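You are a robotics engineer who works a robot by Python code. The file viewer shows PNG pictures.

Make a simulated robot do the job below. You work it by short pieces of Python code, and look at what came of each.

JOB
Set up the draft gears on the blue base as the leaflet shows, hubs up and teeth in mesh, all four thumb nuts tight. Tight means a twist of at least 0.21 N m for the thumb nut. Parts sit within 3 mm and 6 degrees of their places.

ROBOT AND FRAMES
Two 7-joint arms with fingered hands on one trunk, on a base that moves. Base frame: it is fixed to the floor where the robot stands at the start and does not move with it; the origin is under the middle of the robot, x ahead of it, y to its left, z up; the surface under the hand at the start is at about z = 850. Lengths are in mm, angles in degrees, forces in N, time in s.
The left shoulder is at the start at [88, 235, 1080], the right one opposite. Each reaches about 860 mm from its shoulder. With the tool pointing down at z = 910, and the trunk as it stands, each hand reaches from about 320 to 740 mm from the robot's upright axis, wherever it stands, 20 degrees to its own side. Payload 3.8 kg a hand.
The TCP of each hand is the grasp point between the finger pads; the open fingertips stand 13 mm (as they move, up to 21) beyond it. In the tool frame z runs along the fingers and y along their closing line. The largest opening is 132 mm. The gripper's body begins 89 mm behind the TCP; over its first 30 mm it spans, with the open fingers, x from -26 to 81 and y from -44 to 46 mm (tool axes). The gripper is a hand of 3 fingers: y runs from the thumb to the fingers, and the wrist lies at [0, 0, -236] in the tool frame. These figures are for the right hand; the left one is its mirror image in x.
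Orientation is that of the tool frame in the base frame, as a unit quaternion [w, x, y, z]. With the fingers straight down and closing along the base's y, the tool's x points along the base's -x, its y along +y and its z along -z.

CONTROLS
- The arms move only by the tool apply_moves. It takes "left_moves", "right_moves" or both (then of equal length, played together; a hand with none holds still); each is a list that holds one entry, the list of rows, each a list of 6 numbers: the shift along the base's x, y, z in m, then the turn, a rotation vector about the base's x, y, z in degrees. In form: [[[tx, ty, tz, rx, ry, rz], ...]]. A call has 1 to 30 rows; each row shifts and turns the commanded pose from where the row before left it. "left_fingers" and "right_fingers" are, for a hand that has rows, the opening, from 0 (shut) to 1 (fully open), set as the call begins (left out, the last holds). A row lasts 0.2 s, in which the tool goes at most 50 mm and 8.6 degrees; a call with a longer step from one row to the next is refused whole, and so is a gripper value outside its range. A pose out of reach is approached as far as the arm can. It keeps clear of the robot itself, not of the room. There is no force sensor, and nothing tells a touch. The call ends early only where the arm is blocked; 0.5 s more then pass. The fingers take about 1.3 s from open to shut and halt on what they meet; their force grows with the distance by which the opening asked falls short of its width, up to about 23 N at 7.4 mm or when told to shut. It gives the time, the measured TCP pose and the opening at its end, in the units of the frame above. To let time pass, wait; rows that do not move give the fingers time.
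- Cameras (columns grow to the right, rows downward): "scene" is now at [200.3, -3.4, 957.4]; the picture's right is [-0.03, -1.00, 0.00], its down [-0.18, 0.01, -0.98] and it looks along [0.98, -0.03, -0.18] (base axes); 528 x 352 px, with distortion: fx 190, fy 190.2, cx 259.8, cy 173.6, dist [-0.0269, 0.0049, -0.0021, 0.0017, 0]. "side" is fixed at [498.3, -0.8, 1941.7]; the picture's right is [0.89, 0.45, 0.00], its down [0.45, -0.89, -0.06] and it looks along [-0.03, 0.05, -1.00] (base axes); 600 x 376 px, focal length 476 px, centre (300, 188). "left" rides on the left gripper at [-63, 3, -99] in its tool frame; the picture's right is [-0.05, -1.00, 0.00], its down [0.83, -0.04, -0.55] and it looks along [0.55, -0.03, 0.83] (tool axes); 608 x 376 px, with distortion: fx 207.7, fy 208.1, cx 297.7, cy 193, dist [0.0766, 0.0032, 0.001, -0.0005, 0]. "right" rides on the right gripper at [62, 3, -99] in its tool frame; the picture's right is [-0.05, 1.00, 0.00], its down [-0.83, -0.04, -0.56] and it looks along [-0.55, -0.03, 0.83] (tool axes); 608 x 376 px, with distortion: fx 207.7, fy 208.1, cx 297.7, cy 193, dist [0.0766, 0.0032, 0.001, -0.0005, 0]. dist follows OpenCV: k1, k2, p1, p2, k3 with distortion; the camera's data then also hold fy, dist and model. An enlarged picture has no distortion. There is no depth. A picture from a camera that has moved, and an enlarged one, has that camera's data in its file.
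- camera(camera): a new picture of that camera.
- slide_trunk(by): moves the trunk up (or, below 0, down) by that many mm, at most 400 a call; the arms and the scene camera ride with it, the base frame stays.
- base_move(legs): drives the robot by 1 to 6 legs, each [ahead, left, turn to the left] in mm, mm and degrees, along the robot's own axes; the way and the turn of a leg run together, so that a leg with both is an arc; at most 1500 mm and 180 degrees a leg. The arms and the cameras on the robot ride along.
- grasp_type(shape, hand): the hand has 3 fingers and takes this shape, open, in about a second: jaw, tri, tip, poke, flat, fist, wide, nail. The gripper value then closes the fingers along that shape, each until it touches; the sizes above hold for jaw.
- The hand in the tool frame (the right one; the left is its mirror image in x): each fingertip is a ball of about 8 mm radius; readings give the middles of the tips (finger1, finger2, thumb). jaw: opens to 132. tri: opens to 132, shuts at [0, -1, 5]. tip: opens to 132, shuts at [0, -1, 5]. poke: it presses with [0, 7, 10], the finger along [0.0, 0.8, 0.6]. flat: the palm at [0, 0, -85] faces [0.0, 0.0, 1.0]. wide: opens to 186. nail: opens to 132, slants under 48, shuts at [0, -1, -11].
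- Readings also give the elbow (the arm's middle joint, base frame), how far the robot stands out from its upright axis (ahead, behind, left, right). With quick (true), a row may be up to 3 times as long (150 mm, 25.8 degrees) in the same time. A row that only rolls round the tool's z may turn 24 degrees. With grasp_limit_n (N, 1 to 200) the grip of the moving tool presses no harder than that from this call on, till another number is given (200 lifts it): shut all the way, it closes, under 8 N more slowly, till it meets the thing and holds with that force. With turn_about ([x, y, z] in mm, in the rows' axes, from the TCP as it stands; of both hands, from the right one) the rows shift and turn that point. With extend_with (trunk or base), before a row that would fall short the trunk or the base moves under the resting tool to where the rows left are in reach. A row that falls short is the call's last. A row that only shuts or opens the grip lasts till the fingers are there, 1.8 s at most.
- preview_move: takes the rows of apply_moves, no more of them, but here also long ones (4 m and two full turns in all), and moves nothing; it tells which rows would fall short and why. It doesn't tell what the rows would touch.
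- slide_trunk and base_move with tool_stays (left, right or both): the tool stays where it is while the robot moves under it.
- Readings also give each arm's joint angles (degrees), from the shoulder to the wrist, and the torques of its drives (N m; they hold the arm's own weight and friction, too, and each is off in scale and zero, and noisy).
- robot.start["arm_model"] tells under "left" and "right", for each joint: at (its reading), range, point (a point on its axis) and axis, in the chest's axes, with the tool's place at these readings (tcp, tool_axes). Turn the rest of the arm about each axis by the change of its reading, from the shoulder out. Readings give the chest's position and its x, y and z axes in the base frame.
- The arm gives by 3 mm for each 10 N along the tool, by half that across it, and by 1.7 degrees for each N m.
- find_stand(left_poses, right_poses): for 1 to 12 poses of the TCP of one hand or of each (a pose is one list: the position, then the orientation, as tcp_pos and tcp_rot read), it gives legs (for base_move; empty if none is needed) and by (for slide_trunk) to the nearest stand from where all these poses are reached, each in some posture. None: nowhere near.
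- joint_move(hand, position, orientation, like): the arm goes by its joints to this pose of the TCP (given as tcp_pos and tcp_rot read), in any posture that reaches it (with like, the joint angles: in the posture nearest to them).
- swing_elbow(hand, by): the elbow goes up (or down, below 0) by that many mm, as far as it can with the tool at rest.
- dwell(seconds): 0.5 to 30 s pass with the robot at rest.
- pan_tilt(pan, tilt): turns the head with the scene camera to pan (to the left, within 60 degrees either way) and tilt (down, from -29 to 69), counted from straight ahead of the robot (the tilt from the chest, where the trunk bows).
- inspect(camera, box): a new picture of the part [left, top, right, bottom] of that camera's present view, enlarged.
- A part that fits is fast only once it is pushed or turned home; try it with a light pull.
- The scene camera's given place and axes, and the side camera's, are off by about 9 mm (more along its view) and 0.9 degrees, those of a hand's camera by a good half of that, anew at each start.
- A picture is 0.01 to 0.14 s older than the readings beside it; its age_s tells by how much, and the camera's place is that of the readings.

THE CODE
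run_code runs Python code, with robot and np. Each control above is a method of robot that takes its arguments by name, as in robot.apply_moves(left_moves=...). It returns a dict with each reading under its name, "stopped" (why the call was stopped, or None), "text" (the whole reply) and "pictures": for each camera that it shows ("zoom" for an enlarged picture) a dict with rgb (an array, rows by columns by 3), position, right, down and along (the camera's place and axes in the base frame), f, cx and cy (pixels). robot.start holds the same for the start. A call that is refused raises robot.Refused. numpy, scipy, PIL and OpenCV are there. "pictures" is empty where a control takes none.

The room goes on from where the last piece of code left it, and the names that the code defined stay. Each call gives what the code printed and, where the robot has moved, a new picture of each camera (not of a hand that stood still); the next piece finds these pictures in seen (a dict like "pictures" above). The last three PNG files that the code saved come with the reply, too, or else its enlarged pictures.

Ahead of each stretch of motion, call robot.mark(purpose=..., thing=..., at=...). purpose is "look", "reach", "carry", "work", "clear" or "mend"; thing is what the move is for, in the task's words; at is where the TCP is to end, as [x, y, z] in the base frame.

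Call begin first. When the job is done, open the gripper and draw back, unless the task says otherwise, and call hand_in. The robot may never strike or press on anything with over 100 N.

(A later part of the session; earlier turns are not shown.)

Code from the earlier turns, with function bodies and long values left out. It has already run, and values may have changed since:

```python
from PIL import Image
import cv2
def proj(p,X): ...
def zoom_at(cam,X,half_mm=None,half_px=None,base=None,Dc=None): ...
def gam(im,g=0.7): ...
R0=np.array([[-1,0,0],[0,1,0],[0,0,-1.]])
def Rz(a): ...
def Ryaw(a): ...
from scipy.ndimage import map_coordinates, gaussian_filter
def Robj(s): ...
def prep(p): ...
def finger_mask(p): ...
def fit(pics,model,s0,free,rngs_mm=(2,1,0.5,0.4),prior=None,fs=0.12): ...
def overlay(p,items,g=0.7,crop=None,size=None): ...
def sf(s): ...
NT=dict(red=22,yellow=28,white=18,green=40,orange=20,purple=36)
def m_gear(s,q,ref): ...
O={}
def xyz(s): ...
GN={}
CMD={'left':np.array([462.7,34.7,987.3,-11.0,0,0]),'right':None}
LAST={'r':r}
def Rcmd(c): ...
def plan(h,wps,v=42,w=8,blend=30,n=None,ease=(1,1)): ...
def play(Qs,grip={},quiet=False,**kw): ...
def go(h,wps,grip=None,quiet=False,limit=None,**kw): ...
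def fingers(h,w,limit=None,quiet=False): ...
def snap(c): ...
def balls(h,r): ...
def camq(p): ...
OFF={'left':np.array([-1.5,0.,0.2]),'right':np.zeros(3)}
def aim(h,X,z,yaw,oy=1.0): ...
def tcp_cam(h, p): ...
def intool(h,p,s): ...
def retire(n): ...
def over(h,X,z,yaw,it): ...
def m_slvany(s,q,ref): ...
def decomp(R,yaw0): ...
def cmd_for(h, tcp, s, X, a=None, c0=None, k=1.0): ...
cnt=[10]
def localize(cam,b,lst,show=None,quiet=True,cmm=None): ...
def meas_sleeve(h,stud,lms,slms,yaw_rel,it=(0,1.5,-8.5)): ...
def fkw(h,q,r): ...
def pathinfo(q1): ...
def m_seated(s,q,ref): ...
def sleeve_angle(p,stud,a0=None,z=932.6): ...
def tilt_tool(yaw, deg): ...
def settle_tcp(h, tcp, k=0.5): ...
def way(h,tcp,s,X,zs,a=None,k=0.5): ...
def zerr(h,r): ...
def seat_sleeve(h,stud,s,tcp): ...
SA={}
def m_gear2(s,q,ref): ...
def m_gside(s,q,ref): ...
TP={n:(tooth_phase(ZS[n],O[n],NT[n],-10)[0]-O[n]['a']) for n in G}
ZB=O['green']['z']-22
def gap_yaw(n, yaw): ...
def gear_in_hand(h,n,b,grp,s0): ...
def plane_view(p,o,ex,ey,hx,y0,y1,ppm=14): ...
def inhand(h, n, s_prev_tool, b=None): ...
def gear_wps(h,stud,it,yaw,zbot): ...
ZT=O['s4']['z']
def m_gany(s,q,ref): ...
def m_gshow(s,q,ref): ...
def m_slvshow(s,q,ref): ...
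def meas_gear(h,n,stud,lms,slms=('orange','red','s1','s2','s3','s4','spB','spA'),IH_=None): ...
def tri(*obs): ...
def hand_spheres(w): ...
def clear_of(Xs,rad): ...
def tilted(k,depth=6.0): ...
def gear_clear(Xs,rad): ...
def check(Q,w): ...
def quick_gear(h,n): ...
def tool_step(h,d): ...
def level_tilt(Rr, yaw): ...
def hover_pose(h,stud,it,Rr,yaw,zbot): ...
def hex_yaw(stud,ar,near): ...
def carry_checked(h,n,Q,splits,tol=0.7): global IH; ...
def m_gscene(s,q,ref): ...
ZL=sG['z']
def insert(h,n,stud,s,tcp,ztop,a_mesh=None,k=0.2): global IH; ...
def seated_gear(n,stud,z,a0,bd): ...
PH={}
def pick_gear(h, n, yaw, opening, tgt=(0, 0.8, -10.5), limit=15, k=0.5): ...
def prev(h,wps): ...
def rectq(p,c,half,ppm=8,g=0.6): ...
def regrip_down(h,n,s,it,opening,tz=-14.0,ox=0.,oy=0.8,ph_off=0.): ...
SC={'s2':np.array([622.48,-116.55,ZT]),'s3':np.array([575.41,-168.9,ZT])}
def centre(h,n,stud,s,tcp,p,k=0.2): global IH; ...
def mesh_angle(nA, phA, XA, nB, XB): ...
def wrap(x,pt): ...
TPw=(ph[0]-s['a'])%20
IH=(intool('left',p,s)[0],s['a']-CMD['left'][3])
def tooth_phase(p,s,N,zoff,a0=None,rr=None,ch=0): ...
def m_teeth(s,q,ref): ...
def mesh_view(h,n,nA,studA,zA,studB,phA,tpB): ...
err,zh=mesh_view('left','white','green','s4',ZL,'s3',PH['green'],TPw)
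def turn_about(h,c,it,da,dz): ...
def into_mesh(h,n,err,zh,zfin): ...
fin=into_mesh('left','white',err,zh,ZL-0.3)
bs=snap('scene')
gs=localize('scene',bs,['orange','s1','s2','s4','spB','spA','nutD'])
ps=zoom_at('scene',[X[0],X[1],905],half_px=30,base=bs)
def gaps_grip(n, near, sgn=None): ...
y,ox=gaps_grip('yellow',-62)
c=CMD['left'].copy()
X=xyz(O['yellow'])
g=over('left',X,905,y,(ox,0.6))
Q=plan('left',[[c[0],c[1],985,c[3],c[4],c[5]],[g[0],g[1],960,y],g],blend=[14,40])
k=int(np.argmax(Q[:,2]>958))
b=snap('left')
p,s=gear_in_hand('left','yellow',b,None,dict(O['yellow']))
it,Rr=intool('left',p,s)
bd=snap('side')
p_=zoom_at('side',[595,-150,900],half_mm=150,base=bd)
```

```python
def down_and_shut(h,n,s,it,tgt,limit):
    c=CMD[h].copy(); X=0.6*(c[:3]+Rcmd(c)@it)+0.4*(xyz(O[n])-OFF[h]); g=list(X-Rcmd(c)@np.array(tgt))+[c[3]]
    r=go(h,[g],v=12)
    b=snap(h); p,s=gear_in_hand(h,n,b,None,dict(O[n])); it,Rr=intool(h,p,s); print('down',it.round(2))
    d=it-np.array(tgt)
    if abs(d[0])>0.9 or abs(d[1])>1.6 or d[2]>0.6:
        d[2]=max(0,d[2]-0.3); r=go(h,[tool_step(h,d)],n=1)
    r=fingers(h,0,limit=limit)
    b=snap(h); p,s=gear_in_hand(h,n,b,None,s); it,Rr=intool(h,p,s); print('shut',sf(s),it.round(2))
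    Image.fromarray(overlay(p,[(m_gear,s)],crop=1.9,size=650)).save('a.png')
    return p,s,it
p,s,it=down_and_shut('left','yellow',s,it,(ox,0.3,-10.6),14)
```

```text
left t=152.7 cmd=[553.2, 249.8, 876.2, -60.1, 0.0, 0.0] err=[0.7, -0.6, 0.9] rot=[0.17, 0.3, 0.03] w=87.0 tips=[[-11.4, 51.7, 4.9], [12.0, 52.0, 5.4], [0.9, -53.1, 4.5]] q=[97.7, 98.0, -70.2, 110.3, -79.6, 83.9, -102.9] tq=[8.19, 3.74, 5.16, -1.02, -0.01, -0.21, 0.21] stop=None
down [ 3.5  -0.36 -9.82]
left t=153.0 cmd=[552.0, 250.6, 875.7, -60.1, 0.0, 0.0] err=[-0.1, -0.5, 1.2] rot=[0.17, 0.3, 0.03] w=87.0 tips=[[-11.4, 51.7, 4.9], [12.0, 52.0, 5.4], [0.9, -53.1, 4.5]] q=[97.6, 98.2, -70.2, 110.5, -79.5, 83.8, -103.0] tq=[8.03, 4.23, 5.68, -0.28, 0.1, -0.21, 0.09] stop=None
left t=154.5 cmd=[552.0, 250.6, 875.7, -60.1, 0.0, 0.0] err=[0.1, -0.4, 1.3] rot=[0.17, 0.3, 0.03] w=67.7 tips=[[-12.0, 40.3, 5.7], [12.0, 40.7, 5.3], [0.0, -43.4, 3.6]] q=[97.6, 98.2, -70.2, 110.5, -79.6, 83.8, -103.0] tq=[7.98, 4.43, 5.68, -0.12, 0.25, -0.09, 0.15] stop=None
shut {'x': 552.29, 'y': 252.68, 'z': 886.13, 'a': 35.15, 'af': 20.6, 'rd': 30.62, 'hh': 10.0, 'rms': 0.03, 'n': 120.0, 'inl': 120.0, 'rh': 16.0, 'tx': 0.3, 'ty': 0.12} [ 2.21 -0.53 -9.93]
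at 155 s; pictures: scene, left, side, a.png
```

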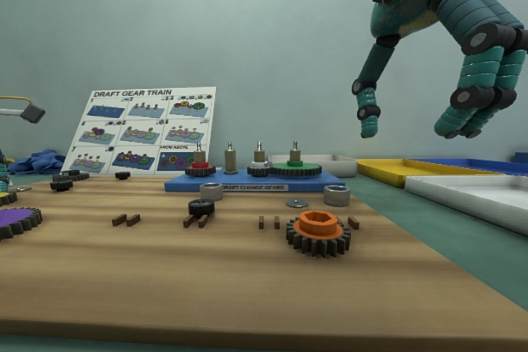

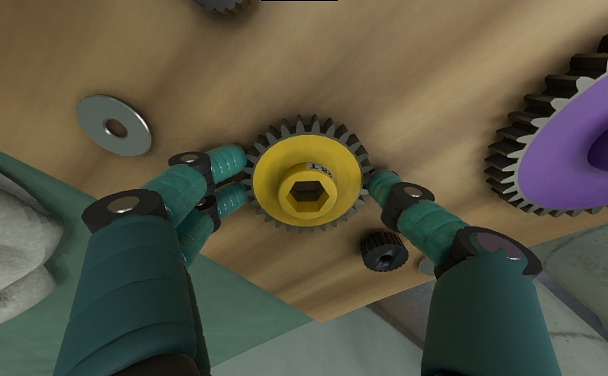

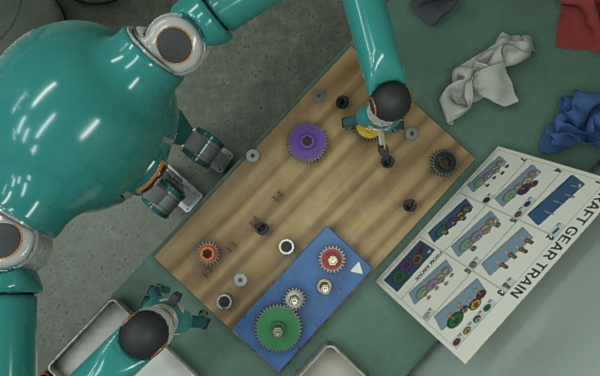

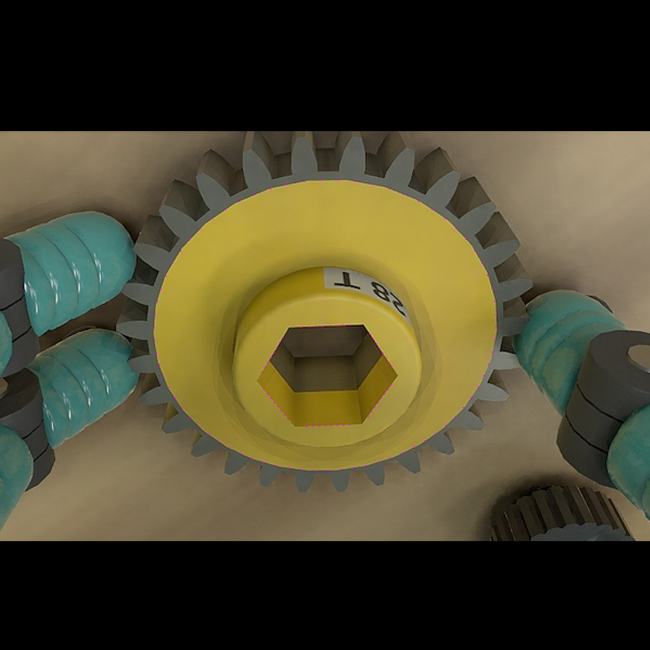

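```python
import inspect as _I
names=['go','plan','play','fingers','status','tool_step','turn_about','prev','aim','over','snap','zoom','zoom_at','overlay','sheet','rect','rectq','rectv','fit','coarse','look','collect','localize','bundle','retire','tcp_cam','intool','held','cmd_for','way','zerr','m_gear','m_ring','m_tip','gap_yaw','gaps_grip','down_and_shut','gear_in_hand','inhand','carry_checked','regrip_down','hex_yaw','hover_pose','meas_gear','centre','mesh_angle','wrap','tooth_phase','mesh_view','into_mesh','seated_gear','sleeve_angle']
ok=0
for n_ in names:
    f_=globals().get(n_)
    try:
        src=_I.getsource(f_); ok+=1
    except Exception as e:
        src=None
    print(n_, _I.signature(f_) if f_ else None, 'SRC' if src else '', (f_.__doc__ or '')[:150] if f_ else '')
print(ok)
print(CMD, OFF)
for k,v in O.items(): print(k,{kk:(round(vv,2) if isinstance(vv,float) else vv) for kk,vv in v.items()})
print(NT,TP,PH,SA,SC)
print(p,it)
```

```text
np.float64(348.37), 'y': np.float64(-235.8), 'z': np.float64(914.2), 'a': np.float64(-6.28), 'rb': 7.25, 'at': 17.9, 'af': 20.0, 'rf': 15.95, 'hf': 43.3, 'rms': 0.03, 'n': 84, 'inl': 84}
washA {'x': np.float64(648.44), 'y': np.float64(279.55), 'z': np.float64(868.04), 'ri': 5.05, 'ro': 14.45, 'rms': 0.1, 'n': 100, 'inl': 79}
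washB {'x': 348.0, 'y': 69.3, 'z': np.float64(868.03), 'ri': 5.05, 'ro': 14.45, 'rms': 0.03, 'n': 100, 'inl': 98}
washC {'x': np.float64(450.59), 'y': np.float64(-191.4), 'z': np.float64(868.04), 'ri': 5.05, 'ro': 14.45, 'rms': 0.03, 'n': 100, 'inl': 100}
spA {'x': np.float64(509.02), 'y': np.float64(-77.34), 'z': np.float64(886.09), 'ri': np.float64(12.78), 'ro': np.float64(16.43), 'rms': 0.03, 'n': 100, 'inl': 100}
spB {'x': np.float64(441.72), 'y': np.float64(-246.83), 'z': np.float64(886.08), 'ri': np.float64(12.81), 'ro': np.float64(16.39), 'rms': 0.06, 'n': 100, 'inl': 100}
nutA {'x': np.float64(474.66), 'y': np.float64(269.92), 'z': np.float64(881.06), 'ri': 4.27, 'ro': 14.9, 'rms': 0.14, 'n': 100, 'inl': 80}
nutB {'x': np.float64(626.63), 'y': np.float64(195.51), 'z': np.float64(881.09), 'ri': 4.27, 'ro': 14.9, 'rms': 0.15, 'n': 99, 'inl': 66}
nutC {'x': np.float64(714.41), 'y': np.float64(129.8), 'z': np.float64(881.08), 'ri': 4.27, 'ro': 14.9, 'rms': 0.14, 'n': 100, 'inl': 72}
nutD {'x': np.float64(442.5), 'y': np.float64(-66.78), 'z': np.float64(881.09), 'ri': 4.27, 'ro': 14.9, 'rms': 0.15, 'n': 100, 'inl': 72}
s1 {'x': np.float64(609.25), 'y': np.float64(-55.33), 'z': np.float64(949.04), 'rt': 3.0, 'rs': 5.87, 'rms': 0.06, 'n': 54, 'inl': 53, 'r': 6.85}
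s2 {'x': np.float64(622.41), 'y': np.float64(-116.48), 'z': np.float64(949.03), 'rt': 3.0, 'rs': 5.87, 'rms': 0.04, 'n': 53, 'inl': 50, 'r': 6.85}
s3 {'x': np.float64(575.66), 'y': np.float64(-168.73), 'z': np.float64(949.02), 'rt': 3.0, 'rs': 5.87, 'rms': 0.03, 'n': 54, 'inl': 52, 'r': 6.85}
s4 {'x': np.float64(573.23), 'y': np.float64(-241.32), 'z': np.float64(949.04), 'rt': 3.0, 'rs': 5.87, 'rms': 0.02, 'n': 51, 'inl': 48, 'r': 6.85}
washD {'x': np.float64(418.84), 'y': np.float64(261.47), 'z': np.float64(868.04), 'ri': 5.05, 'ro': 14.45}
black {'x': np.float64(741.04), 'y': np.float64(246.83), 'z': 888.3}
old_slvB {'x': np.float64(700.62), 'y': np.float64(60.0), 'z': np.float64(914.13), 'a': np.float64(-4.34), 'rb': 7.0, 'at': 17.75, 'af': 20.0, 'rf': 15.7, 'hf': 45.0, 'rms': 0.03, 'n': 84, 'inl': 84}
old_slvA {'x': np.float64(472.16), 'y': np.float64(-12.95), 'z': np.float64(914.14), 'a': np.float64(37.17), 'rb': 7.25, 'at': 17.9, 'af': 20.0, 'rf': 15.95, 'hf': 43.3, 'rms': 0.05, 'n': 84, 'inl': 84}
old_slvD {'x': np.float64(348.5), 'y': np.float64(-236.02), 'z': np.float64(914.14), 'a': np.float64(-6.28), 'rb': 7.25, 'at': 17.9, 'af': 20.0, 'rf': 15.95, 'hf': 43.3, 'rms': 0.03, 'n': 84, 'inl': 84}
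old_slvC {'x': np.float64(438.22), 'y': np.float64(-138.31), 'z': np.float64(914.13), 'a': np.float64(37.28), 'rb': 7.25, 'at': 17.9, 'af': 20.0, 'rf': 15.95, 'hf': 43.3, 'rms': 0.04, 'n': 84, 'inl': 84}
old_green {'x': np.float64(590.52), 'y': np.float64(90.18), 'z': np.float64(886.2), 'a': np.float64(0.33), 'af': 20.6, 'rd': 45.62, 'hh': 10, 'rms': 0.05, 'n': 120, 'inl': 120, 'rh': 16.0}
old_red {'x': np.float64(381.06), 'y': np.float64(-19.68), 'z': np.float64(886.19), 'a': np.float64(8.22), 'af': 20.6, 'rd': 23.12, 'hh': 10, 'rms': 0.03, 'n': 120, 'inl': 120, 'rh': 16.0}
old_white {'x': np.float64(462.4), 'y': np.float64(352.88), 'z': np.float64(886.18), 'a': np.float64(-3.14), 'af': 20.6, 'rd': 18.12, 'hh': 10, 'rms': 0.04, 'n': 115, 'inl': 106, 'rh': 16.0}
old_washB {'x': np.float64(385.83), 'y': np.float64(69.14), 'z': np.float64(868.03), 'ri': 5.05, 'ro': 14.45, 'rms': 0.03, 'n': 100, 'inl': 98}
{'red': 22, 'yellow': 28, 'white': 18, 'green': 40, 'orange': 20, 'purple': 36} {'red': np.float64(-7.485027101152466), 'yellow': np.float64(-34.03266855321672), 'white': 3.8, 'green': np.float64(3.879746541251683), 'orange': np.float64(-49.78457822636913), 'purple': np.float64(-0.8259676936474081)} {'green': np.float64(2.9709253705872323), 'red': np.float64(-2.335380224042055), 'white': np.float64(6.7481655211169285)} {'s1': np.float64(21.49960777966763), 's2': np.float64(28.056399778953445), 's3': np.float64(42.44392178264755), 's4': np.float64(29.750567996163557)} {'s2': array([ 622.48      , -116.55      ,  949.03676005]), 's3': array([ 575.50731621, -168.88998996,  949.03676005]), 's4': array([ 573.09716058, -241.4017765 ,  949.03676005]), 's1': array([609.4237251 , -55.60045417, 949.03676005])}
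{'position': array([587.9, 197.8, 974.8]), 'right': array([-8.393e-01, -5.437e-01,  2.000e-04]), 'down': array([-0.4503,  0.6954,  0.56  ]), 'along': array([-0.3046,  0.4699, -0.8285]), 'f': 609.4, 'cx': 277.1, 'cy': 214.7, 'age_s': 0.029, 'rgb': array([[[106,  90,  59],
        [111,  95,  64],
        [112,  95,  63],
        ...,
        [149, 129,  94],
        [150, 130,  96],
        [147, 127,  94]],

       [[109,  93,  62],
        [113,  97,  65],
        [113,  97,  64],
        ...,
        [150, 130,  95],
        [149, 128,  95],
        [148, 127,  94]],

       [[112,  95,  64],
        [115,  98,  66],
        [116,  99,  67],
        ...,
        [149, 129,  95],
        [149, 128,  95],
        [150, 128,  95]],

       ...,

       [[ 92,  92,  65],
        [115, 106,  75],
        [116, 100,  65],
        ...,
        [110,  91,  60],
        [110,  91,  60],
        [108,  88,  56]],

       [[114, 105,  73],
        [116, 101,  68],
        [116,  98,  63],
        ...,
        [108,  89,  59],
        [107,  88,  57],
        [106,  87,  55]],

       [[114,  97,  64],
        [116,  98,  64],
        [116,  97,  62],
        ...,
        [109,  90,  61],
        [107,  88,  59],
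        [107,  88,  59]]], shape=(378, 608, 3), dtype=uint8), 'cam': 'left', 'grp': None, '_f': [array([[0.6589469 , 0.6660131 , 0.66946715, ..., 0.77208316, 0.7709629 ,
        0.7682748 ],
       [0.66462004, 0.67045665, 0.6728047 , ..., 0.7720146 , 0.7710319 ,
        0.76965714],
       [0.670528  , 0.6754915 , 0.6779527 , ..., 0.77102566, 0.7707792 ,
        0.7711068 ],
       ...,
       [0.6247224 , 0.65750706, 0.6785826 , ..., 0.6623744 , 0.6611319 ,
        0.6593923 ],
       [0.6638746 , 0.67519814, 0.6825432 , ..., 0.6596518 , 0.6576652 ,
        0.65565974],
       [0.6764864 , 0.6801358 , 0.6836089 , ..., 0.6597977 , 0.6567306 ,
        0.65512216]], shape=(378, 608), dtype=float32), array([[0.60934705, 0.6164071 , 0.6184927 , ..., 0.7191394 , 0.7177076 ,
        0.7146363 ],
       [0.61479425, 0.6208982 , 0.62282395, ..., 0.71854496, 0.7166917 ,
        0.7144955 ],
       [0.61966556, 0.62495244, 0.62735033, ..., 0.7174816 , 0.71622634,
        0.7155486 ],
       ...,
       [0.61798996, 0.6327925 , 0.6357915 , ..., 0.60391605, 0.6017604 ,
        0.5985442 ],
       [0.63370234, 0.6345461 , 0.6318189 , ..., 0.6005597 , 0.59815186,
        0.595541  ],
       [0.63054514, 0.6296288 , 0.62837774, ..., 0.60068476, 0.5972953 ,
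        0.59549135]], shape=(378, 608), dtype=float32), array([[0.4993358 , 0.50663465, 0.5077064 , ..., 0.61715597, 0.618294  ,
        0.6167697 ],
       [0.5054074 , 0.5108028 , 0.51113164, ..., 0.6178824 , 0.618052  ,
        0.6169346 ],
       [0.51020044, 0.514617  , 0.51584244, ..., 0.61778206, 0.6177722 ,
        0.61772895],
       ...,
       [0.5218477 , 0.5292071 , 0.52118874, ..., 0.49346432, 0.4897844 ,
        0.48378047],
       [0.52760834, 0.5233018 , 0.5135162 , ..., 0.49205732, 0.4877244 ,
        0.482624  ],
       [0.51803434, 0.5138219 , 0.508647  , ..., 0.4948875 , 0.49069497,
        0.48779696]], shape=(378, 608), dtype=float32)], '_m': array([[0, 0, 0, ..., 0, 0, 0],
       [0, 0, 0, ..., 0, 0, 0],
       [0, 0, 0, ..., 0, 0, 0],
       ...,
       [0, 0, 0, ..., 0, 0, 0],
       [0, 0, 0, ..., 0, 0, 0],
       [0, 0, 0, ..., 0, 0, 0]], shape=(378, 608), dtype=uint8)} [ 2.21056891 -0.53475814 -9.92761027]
at 155 s; pictures: none, as the robot has not moved
```

```python
ok=0
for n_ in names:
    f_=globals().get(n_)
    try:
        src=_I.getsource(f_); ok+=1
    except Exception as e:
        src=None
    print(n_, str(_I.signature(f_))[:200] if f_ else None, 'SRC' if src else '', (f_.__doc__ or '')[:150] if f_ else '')
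print(ok)
print(CMD, OFF)
print(list(O.keys()))
for k in ['yellow','purple','orange','red','white','green']:
    if k in O: print(k,{kk:(round(float(vv),2)) for kk,vv in O[k].items()})
print(s)
```

```text
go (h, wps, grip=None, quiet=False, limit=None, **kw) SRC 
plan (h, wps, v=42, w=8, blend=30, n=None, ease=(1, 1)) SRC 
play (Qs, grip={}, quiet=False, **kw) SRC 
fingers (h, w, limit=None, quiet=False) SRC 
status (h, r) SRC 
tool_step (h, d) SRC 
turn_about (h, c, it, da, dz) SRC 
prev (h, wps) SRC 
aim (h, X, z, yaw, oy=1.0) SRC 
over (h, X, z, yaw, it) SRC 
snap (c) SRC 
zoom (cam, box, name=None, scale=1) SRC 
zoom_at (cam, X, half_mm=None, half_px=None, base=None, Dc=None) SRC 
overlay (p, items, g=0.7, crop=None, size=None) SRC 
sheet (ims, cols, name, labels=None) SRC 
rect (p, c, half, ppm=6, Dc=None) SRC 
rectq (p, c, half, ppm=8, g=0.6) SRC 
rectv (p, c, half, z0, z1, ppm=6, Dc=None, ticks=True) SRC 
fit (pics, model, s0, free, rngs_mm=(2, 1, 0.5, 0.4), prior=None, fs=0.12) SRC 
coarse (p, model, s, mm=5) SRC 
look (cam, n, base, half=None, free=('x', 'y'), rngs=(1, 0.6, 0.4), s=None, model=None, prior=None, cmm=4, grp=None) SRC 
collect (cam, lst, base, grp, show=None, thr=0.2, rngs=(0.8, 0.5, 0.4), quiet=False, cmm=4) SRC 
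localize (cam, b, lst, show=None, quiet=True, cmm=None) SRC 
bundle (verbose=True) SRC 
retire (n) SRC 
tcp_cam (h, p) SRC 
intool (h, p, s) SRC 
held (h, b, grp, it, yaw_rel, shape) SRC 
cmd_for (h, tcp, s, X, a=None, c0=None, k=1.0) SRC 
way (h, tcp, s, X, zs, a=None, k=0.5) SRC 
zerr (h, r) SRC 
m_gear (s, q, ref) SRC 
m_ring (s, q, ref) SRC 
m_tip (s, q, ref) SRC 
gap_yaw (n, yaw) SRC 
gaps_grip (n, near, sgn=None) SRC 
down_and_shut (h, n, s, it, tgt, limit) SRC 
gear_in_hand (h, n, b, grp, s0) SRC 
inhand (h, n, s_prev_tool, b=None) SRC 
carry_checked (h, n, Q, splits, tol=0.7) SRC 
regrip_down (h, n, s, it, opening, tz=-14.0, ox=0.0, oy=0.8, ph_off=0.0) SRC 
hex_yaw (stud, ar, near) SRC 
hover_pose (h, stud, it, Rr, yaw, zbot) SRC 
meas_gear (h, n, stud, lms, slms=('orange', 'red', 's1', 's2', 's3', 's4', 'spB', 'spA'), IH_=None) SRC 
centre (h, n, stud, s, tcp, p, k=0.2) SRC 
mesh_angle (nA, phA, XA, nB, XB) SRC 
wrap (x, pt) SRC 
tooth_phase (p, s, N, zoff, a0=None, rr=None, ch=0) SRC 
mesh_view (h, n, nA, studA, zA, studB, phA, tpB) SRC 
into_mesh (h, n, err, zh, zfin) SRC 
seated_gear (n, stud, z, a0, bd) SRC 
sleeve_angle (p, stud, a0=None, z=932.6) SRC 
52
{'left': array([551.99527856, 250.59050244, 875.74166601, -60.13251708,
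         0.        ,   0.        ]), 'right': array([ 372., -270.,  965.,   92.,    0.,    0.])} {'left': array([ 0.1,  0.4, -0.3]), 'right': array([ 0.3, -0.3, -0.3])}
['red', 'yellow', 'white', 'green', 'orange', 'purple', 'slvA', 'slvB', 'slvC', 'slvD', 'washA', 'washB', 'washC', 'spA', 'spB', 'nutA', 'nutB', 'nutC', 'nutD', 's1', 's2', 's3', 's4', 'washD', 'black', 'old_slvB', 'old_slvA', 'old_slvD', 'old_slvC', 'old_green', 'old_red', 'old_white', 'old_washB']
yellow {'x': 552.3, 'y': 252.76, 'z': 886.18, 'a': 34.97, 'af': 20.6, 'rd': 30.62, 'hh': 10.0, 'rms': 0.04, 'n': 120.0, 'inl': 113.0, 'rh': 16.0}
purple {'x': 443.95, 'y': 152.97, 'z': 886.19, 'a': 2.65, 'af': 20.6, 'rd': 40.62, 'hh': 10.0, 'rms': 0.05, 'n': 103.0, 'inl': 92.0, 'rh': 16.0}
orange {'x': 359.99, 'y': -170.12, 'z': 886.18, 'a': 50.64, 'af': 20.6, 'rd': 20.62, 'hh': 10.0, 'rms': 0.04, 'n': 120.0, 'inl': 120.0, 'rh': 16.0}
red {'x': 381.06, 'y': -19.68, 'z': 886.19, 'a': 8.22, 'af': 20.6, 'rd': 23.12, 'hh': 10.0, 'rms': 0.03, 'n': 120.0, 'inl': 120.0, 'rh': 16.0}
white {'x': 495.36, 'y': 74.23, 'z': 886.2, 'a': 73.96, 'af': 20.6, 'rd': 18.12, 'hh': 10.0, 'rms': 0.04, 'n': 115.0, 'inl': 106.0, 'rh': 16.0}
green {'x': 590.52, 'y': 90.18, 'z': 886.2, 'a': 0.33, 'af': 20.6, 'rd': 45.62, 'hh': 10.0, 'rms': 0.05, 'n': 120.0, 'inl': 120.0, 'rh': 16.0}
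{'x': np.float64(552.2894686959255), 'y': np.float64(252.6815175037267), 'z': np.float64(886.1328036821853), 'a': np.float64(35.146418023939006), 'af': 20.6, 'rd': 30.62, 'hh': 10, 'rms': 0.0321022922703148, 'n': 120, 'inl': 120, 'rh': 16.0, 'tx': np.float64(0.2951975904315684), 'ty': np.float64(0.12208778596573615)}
at 155 s; pictures: none, as the robot has not moved
```

```python
b=snap('left'); Image.fromarray(gam(b['rgb'],0.7)).resize((1216,752)).save('a.png')
b2=snap('side'); Image.fromarray(b2['rgb']).resize((1200,752),Image.LANCZOS).save('b.png')
print(LAST['r']['text'][:1500])
```

```text
time_s: 154.5
left_tcp_pos: [552.1, 250.2, 877.0]
left_tcp_rot: [-0.003, 0.501, 0.866, 0.0]
left_width: 67.7
left_shape: jaw
left_fingertips: [[-12.0, 40.3, 5.7], [12.0, 40.7, 5.3], [0.0, -43.4, 3.6]]
left_joint angles: [97.6, 98.2, -70.2, 110.5, -79.6, 83.8, -103.0]
left_joint torques: [7.98, 4.43, 5.68, -0.12, 0.25, -0.09, 0.15]
left_elbow: [330.2, 444.7, 1140.8]
right_tcp_pos: [373.1, -270.7, 965.1]
right_tcp_rot: [-0.001, 0.719, -0.695, 0.0]
right_width: 69.6
right_shape: jaw
right_fingertips: [[12.2, 43.0, 5.4], [-11.8, 43.0, 5.0], [0.8, -44.1, 3.7]]
right_joint angles: [116.6, 75.4, -62.9, 128.1, -69.2, 95.9, 68.8]
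right_joint torques: [10.56, 2.69, 5.18, -1.68, 0.02, -0.02, 0.01]
right_elbow: [248.4, -540.7, 1162.0]
left joints allow a turn about the tool's z of: [70.0, -270.0]
trunk travel left (down, up): [-375.0, 107.0]
robot x, y, heading: [28.1, -34.1, -11.2]
stands out: [529.0, 280.0, 604.0, 518.0]
chest position: [69.8, -42.6, 1073.7]
chest axes: [[0.8763, -0.1698, -0.4509], [0.1902, 0.9817, 0.0], [0.4427, -0.0857, 0.8926]]
head pan, tilt: [-1.8, 10.3]
at 155 s; pictures: a.png, b.png
```

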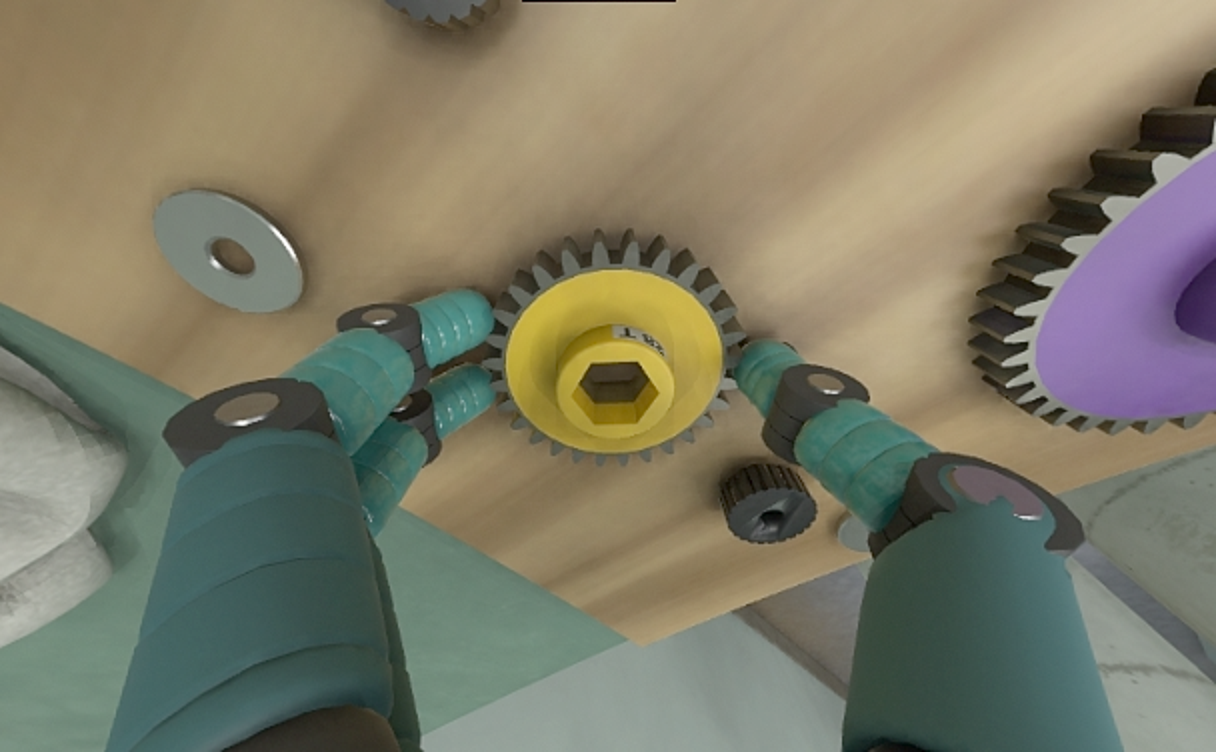

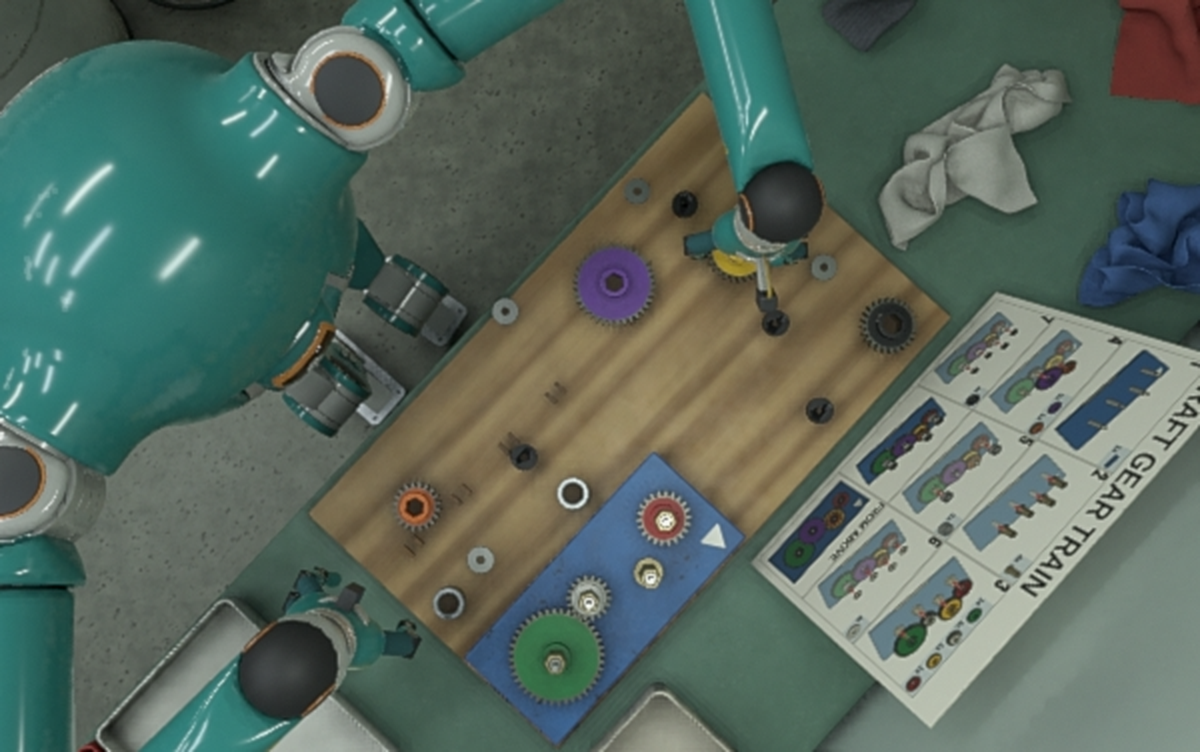

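```python
h='left'; n='yellow'
IH=(it,s['a']-CMD[h][3]); retire('yellow')
c=CMD[h].copy(); Xw=xyz(O['washA'])
tgt=np.array(over(h,Xw,c[2]+4.0,c[3],it)); print(c,tgt)
robot.mark(purpose='carry',thing='yellow gear (onto a washer, for a deeper grip)',at=[float(v) for v in tgt[:3]])
r=go(h,[[c[0]+1.5,c[1]+0.4,c[2]+10.0,c[3]]],v=7)
p,s,it=inhand(h,n,IH); print(sf(s),it.round(2))
Image.fromarray(overlay(p,[(m_gear,s)],crop=2,size=550)).save('a.png')
```

```text
[551.99527856 250.59050244 875.74166601 -60.13251708   0.
   0.        ] [649.90146736 277.50307482 880.04166601 -60.13251708]
left t=155.8 cmd=[553.5, 251.0, 885.7, -60.1, 0.0, 0.0] err=[-0.9, -1.0, 2.5] rot=[0.07, 0.35, 0.03] w=40.6 tips=[[-11.5, 22.6, 3.1], [12.2, 23.3, 3.4], [0.3, -25.3, 1.4]] q=[98.4, 98.3, -69.4, 110.0, -78.7, 85.4, -103.3] tq=[7.86, 4.71, 5.0, -0.66, -0.32, -0.2, 0.18] stop=None
{'x': 554.18, 'y': 250.82, 'z': 892.65, 'a': 36.6, 'af': 20.6, 'rd': 30.62, 'hh': 10.0, 'rms': 0.15, 'n': 54.0, 'inl': 45.0, 'rh': 16.0, 'tx': -1.96, 'ty': -0.78} [-0.03  0.81 -6.65]
at 156 s; pictures: scene, left, side, a.png
```

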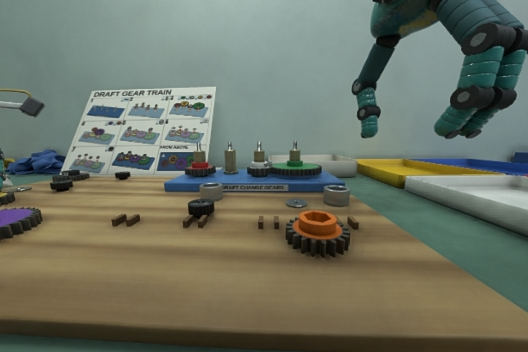

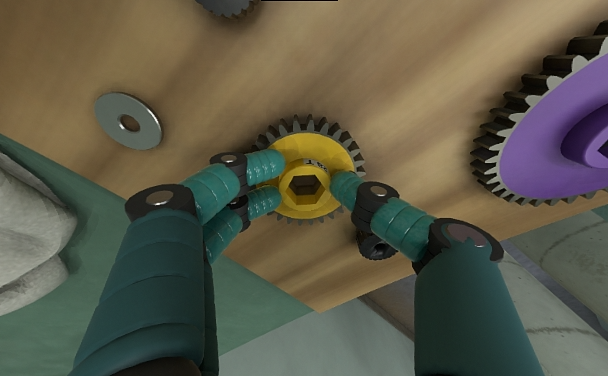

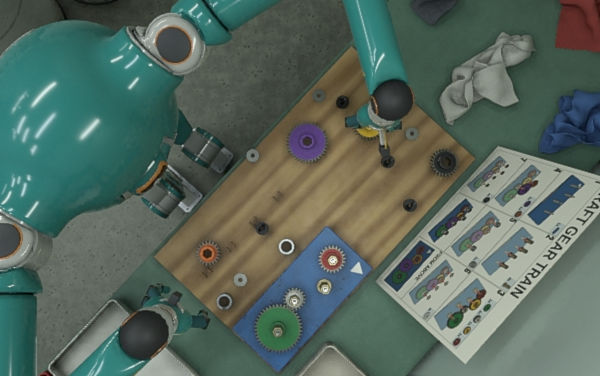

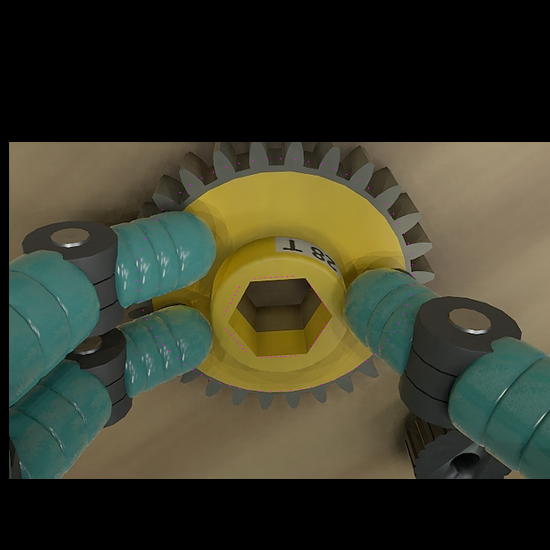

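```python
bd=snap('side')
pz=zoom_at('side',[480,300,ZB],half_mm=170,base=bd); pz['grp']='side'
im=rectq(pz,[480,300,ZB],160,ppm=3,g=0.8); Image.fromarray(im).save('a.png')
b=snap('left'); p,s=gear_in_hand('left','yellow',b,None,dict(O['yellow'])); it,Rr=intool('left',p,s); print(sf(s),it.round(2))
Image.fromarray(overlay(p,[(m_gear,s)]+balls('left',LAST['r']),crop=1.3,size=800)).save('b.png')
pz2=zoom_at('side',[480,0,ZB],half_mm=420,base=bd); pz2['grp']='side'
Image.fromarray(rectq(pz2,[540,30,ZB],400,ppm=1.2,g=0.8)).save('c.png')
```

```text
{'x': 551.17, 'y': 254.75, 'z': 885.54, 'a': 36.69, 'af': 20.6, 'rd': 30.62, 'hh': 10.0, 'rms': 0.03, 'n': 94.0, 'inl': 94.0, 'rh': 16.0, 'tx': 0.24, 'ty': 0.18} [4.85 0.15 0.48]
at 156 s; pictures: a.png, b.png, c.png
```

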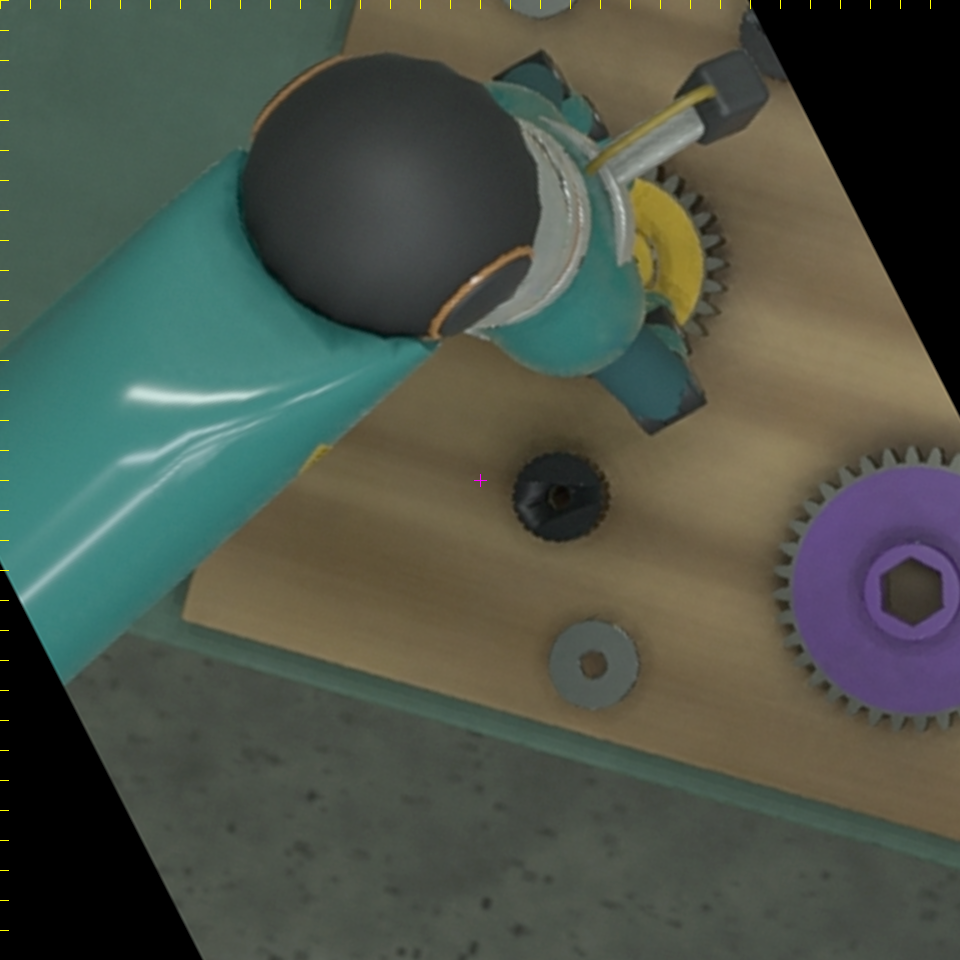

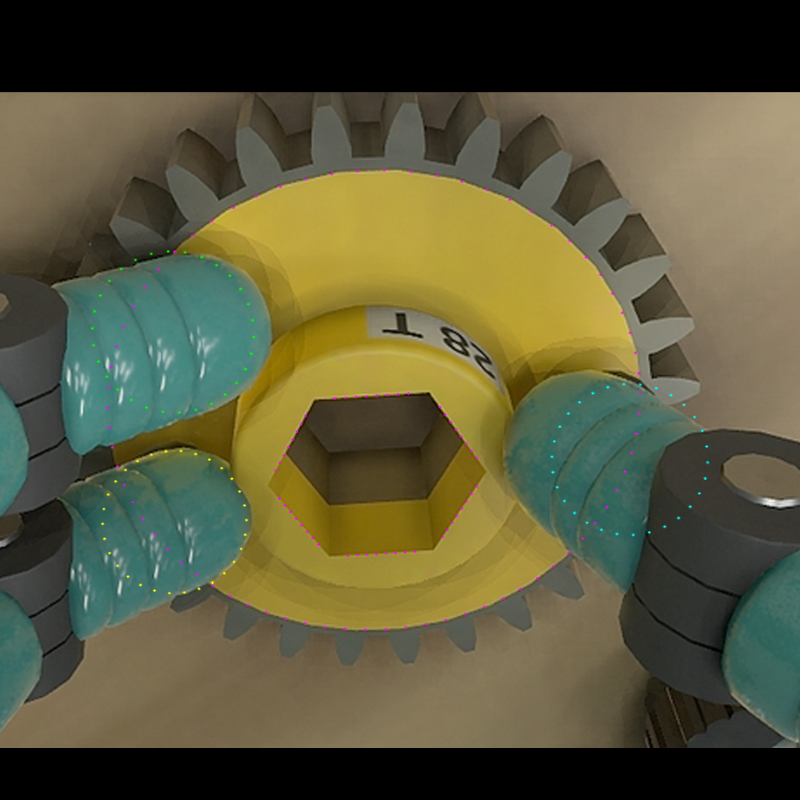

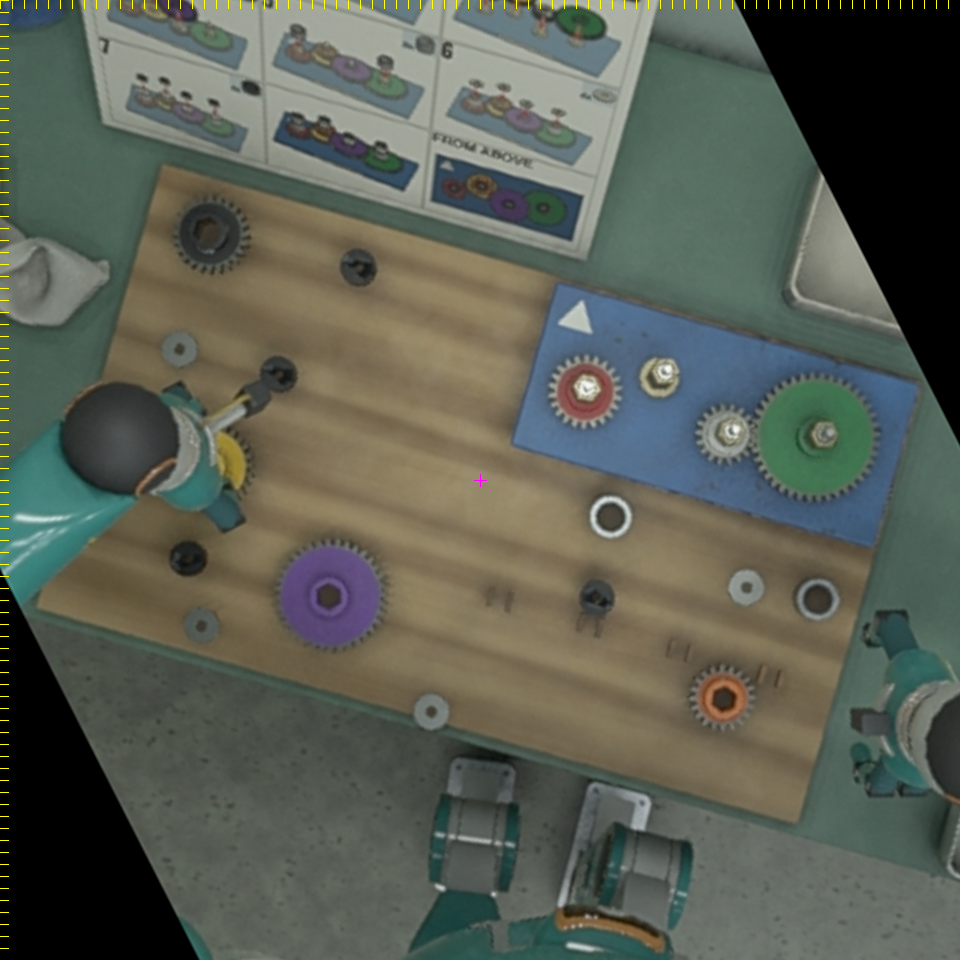

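```python
rr=robot.camera(camera='left'); print([k for k in rr.keys()]); print(rr['text'][:900])
def edge_line(p,A,B,z,rng=4,n=40,sign=None):
    # straight edge between A and B on the plane z, refined in picture p
    q=camq(p); A=np.array(A,float); B=np.array(B,float); d=(B-A)/np.linalg.norm(B-A); nn=np.array([-d[1],d[0]]); ts=np.linspace(0,1,n); o=np.linspace(-rng,rng,int(rng*10)+1)
    F=prep(p); out=[]
    for t in ts:
        X=A+(B-A)*t+np.outer(o,nn); uv=proj(q,np.c_[X,np.full(len(o),z)])-0.5
        v=map_coordinates(F[0]-F[1]*0.8,[uv[:,1],uv[:,0]],order=1,mode='nearest'); g=np.abs(np.gradient(gaussian_filter(v,2))); out.append(o[g.argmax()])
    out=np.array(out); c=np.polyfit(ts,out,1); k=np.abs(out-np.polyval(c,ts))<1; c=np.polyfit(ts[k],out[k],1)
    return A+nn*c[1],B+nn*(c[0]+c[1]),np.std(out[k]-np.polyval(c,ts[k])),k.sum()
pz=zoom_at('side',[430,350,ZB],half_mm=70,base=bd); pz['grp']='side'
Image.fromarray(rectq(pz,[440,370,ZB],50,ppm=8,g=0.8)).save('a.png')
pf=zoom_at('side',[400,280,ZB],half_mm=130,base=bd); pf['grp']='side'
print(edge_line(pf,[432,391],[376,192],ZB))
pl=zoom_at('side',[700,320,ZB],half_mm=110,base=bd); pl['grp']='side'
print(edge_line(pl,[630,343],[790,297.5],ZB))
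print(edge_line(pz,[436,397.5],[446,394.7],ZB,n=10))
```

```text
['stopped', 'text', 'taken', 'pictures']
taken
(array([431.03339715, 391.27200884]), array([374.41568229, 192.44583815]), np.float64(0.07279787741993599), np.int64(40))
(array([630.29961535, 344.05359242]), array([790.3076211 , 298.58174453]), np.float64(0.09912090140674075), np.int64(40))
(array([436.48533387, 399.23333524]), array([446.48533387, 396.43333524]), np.float64(3.1401849173675503e-16), np.int64(10))
at 156 s; pictures: a.png
```

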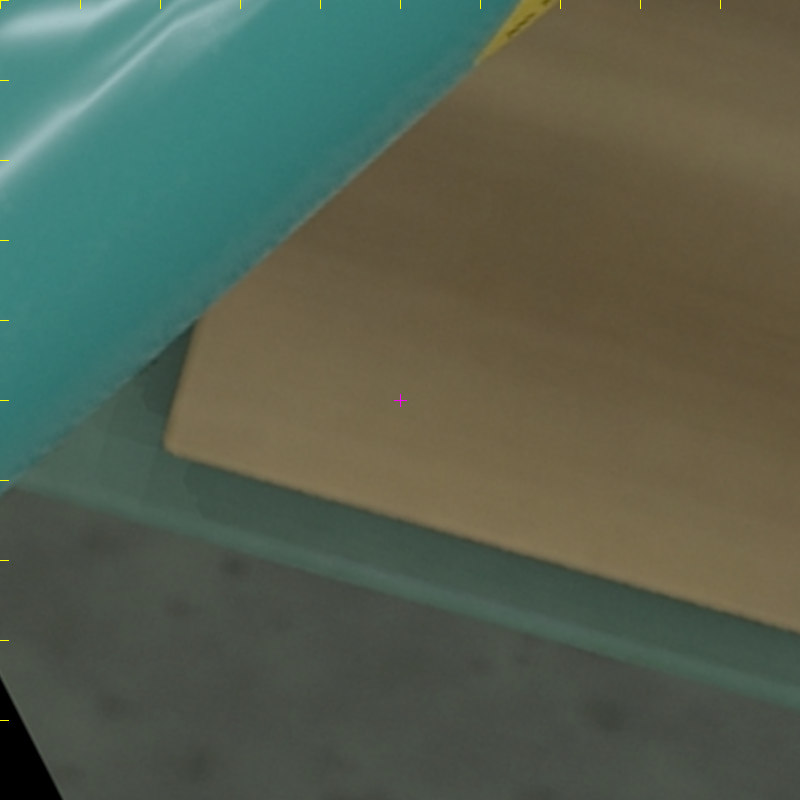

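```python
BC=np.array([433.6,399.8]); BU=np.array([0.9619,-0.2736]); BV=np.array([-0.2736,-0.9619])
def uv_board(X): d=np.array(X[:2])-BC; return round(float(d@BU),1),round(float(d@BV),1)
Cy=BC+20*BU+16.5*BV; print(Cy)
W=[[529,311,886.7,-58.5],[Cy[0]+3,Cy[1]-3,886.7,-56]]
print(prev(h,W+[[Cy[0],Cy[1],871,-56]]))
robot.mark(purpose='mend',thing='yellow gear (slide it to the board corner for a deep grip)',at=[float(Cy[0]),float(Cy[1]),886.7])
Q=plan(h,W,v=16,blend=30); print(len(Q),Q[:5].round(1))
IH=(it,s['a']-CMD[h][3])
r=play({h:Q[:5]},{h:0},grasp_limit_n=6)
p,s,it=inhand(h,n,IH); print(sf(s),it.round(2))
Image.fromarray(overlay(p,[(m_gear,s)]+balls(h,r),crop=1.5,size=600)).save('a.png')
```

```text
[448.3236  378.45665]
every row is in reach
13 [[553.5 251.  885.7 -60.1   0.    0. ]
 [551.6 255.6 885.8 -60.    0.    0. ]
 [546.  269.5 886.  -59.6   0.    0. ]
 [539.9 284.3 886.3 -59.2   0.    0. ]
 [532.8 298.5 886.5 -58.8   0.    0. ]]
left t=157.3 cmd=[532.8, 298.5, 886.5, -58.8, 0.0, 0.0] err=[-1.4, 1.2, 2.5] rot=[-0.03, 0.41, -0.0] w=24.3 tips=[[-11.8, 15.6, 5.2], [11.6, 18.7, 5.4], [-0.1, -20.7, 3.0]] q=[95.1, 107.3, -69.6, 112.1, -76.3, 82.3, -109.1] tq=[5.16, 4.5, 4.2, -0.83, 0.04, 0.49, 0.13] stop=None
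{'x': 530.6, 'y': 302.64, 'z': 884.85, 'a': 37.16, 'af': 20.6, 'rd': 30.62, 'hh': 10.0, 'rms': 0.02, 'n': 95.0, 'inl': 94.0, 'rh': 16.0, 'tx': 0.19, 'ty': 0.26} [3.16 0.41 2.06]
at 157 s; pictures: scene, left, side, a.png
```

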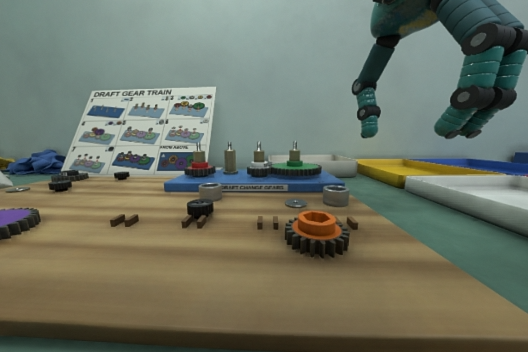

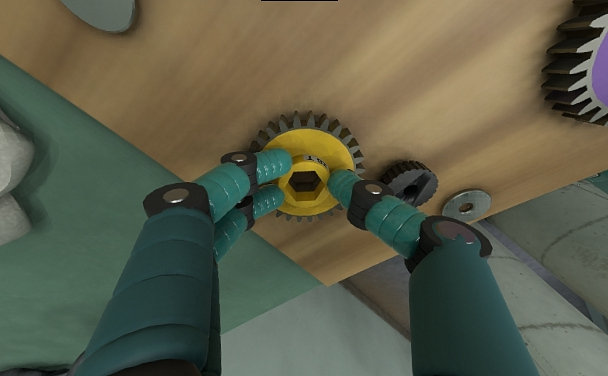

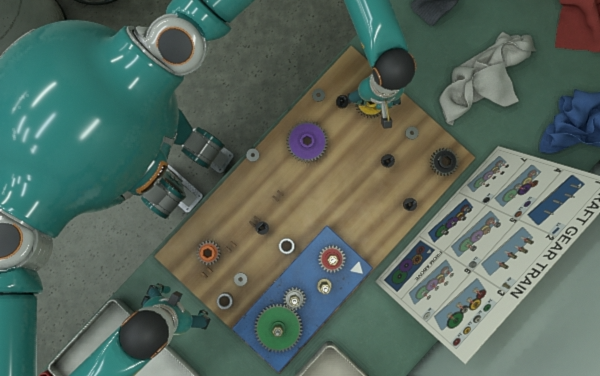

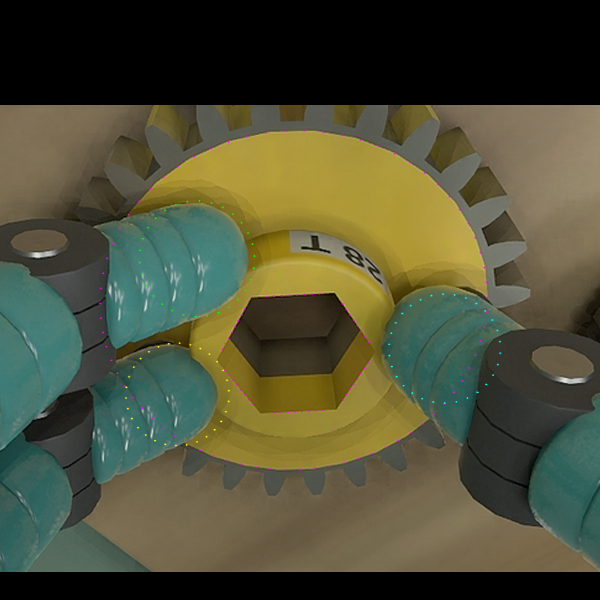

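```python
IH=(it,s['a']-CMD[h][3])
r=go(h,[[526,312,886.0,-58.3],[Cy[0]+2.5,Cy[1]-3.2,886.0,-56]],v=16,blend=20)
b=snap(h); g=localize(h,b,['nutA','washD','purple','washA','nutB']); b['grp']=g
t,Rt=tcp_cam(h,b); X=t+Rt@IH[0]
p,s=gear_in_hand(h,n,b,g,dict(O[n],x=X[0],y=X[1],z=X[2],a=CMD[h][3]+IH[1])); it,Rr=intool(h,p,s); print(sf(s),it.round(2),uv_board(xyz(s)),'tcp-cmd',(t-CMD[h][:3]).round(2))
Image.fromarray(overlay(p,[(m_gear,s)],crop=1.5,size=600)).save('a.png')
pp=zoom_at(h,[Cy[0],Cy[1],ZB],half_mm=60,base=b); pp['grp']=g
im=rectq(pp,[Cy[0],Cy[1],ZB],70,ppm=6,g=0.7)
def px(X,c,half,ppm): return (int((half-(X[1]-c[1]))*ppm),int((half-(X[0]-c[0]))*ppm))
for d_ in (BU,BV): cv2.line(im,px(BC,Cy,70,6),px(BC+d_*120,Cy,70,6),(255,0,0),1)
Image.fromarray(im).save('b.png')
```

```text
left t=159.6 cmd=[450.8, 375.3, 886.0, -56.0, 0.0, 0.0] err=[1.9, -1.6, 2.4] rot=[0.0, 0.0, 0.05] w=22.1 tips=[[-13.0, 18.4, 4.8], [11.5, 16.6, 4.1], [-0.1, -19.9, 3.4]] q=[94.2, 127.4, -77.9, 121.3, -72.8, 74.4, -119.2] tq=[0.25, 4.76, 2.59, -0.66, -0.23, 0.59, 0.12] stop=None
L58 [0. 0. 0. 0. 0. 0.] {}
{'x': 455.78, 'y': 373.45, 'z': 886.57, 'a': 46.34, 'af': 20.6, 'rd': 30.62, 'hh': 10.0, 'rms': 0.04, 'n': 88.0, 'inl': 86.0, 'rh': 16.0, 'tx': 0.25, 'ty': 0.17} [-2.13  0.91  1.78] (28.5, 19.3) tcp-cmd [ 3.01 -0.55  2.35]
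at 160 s; pictures: scene, left, side, a.png, b.png
```

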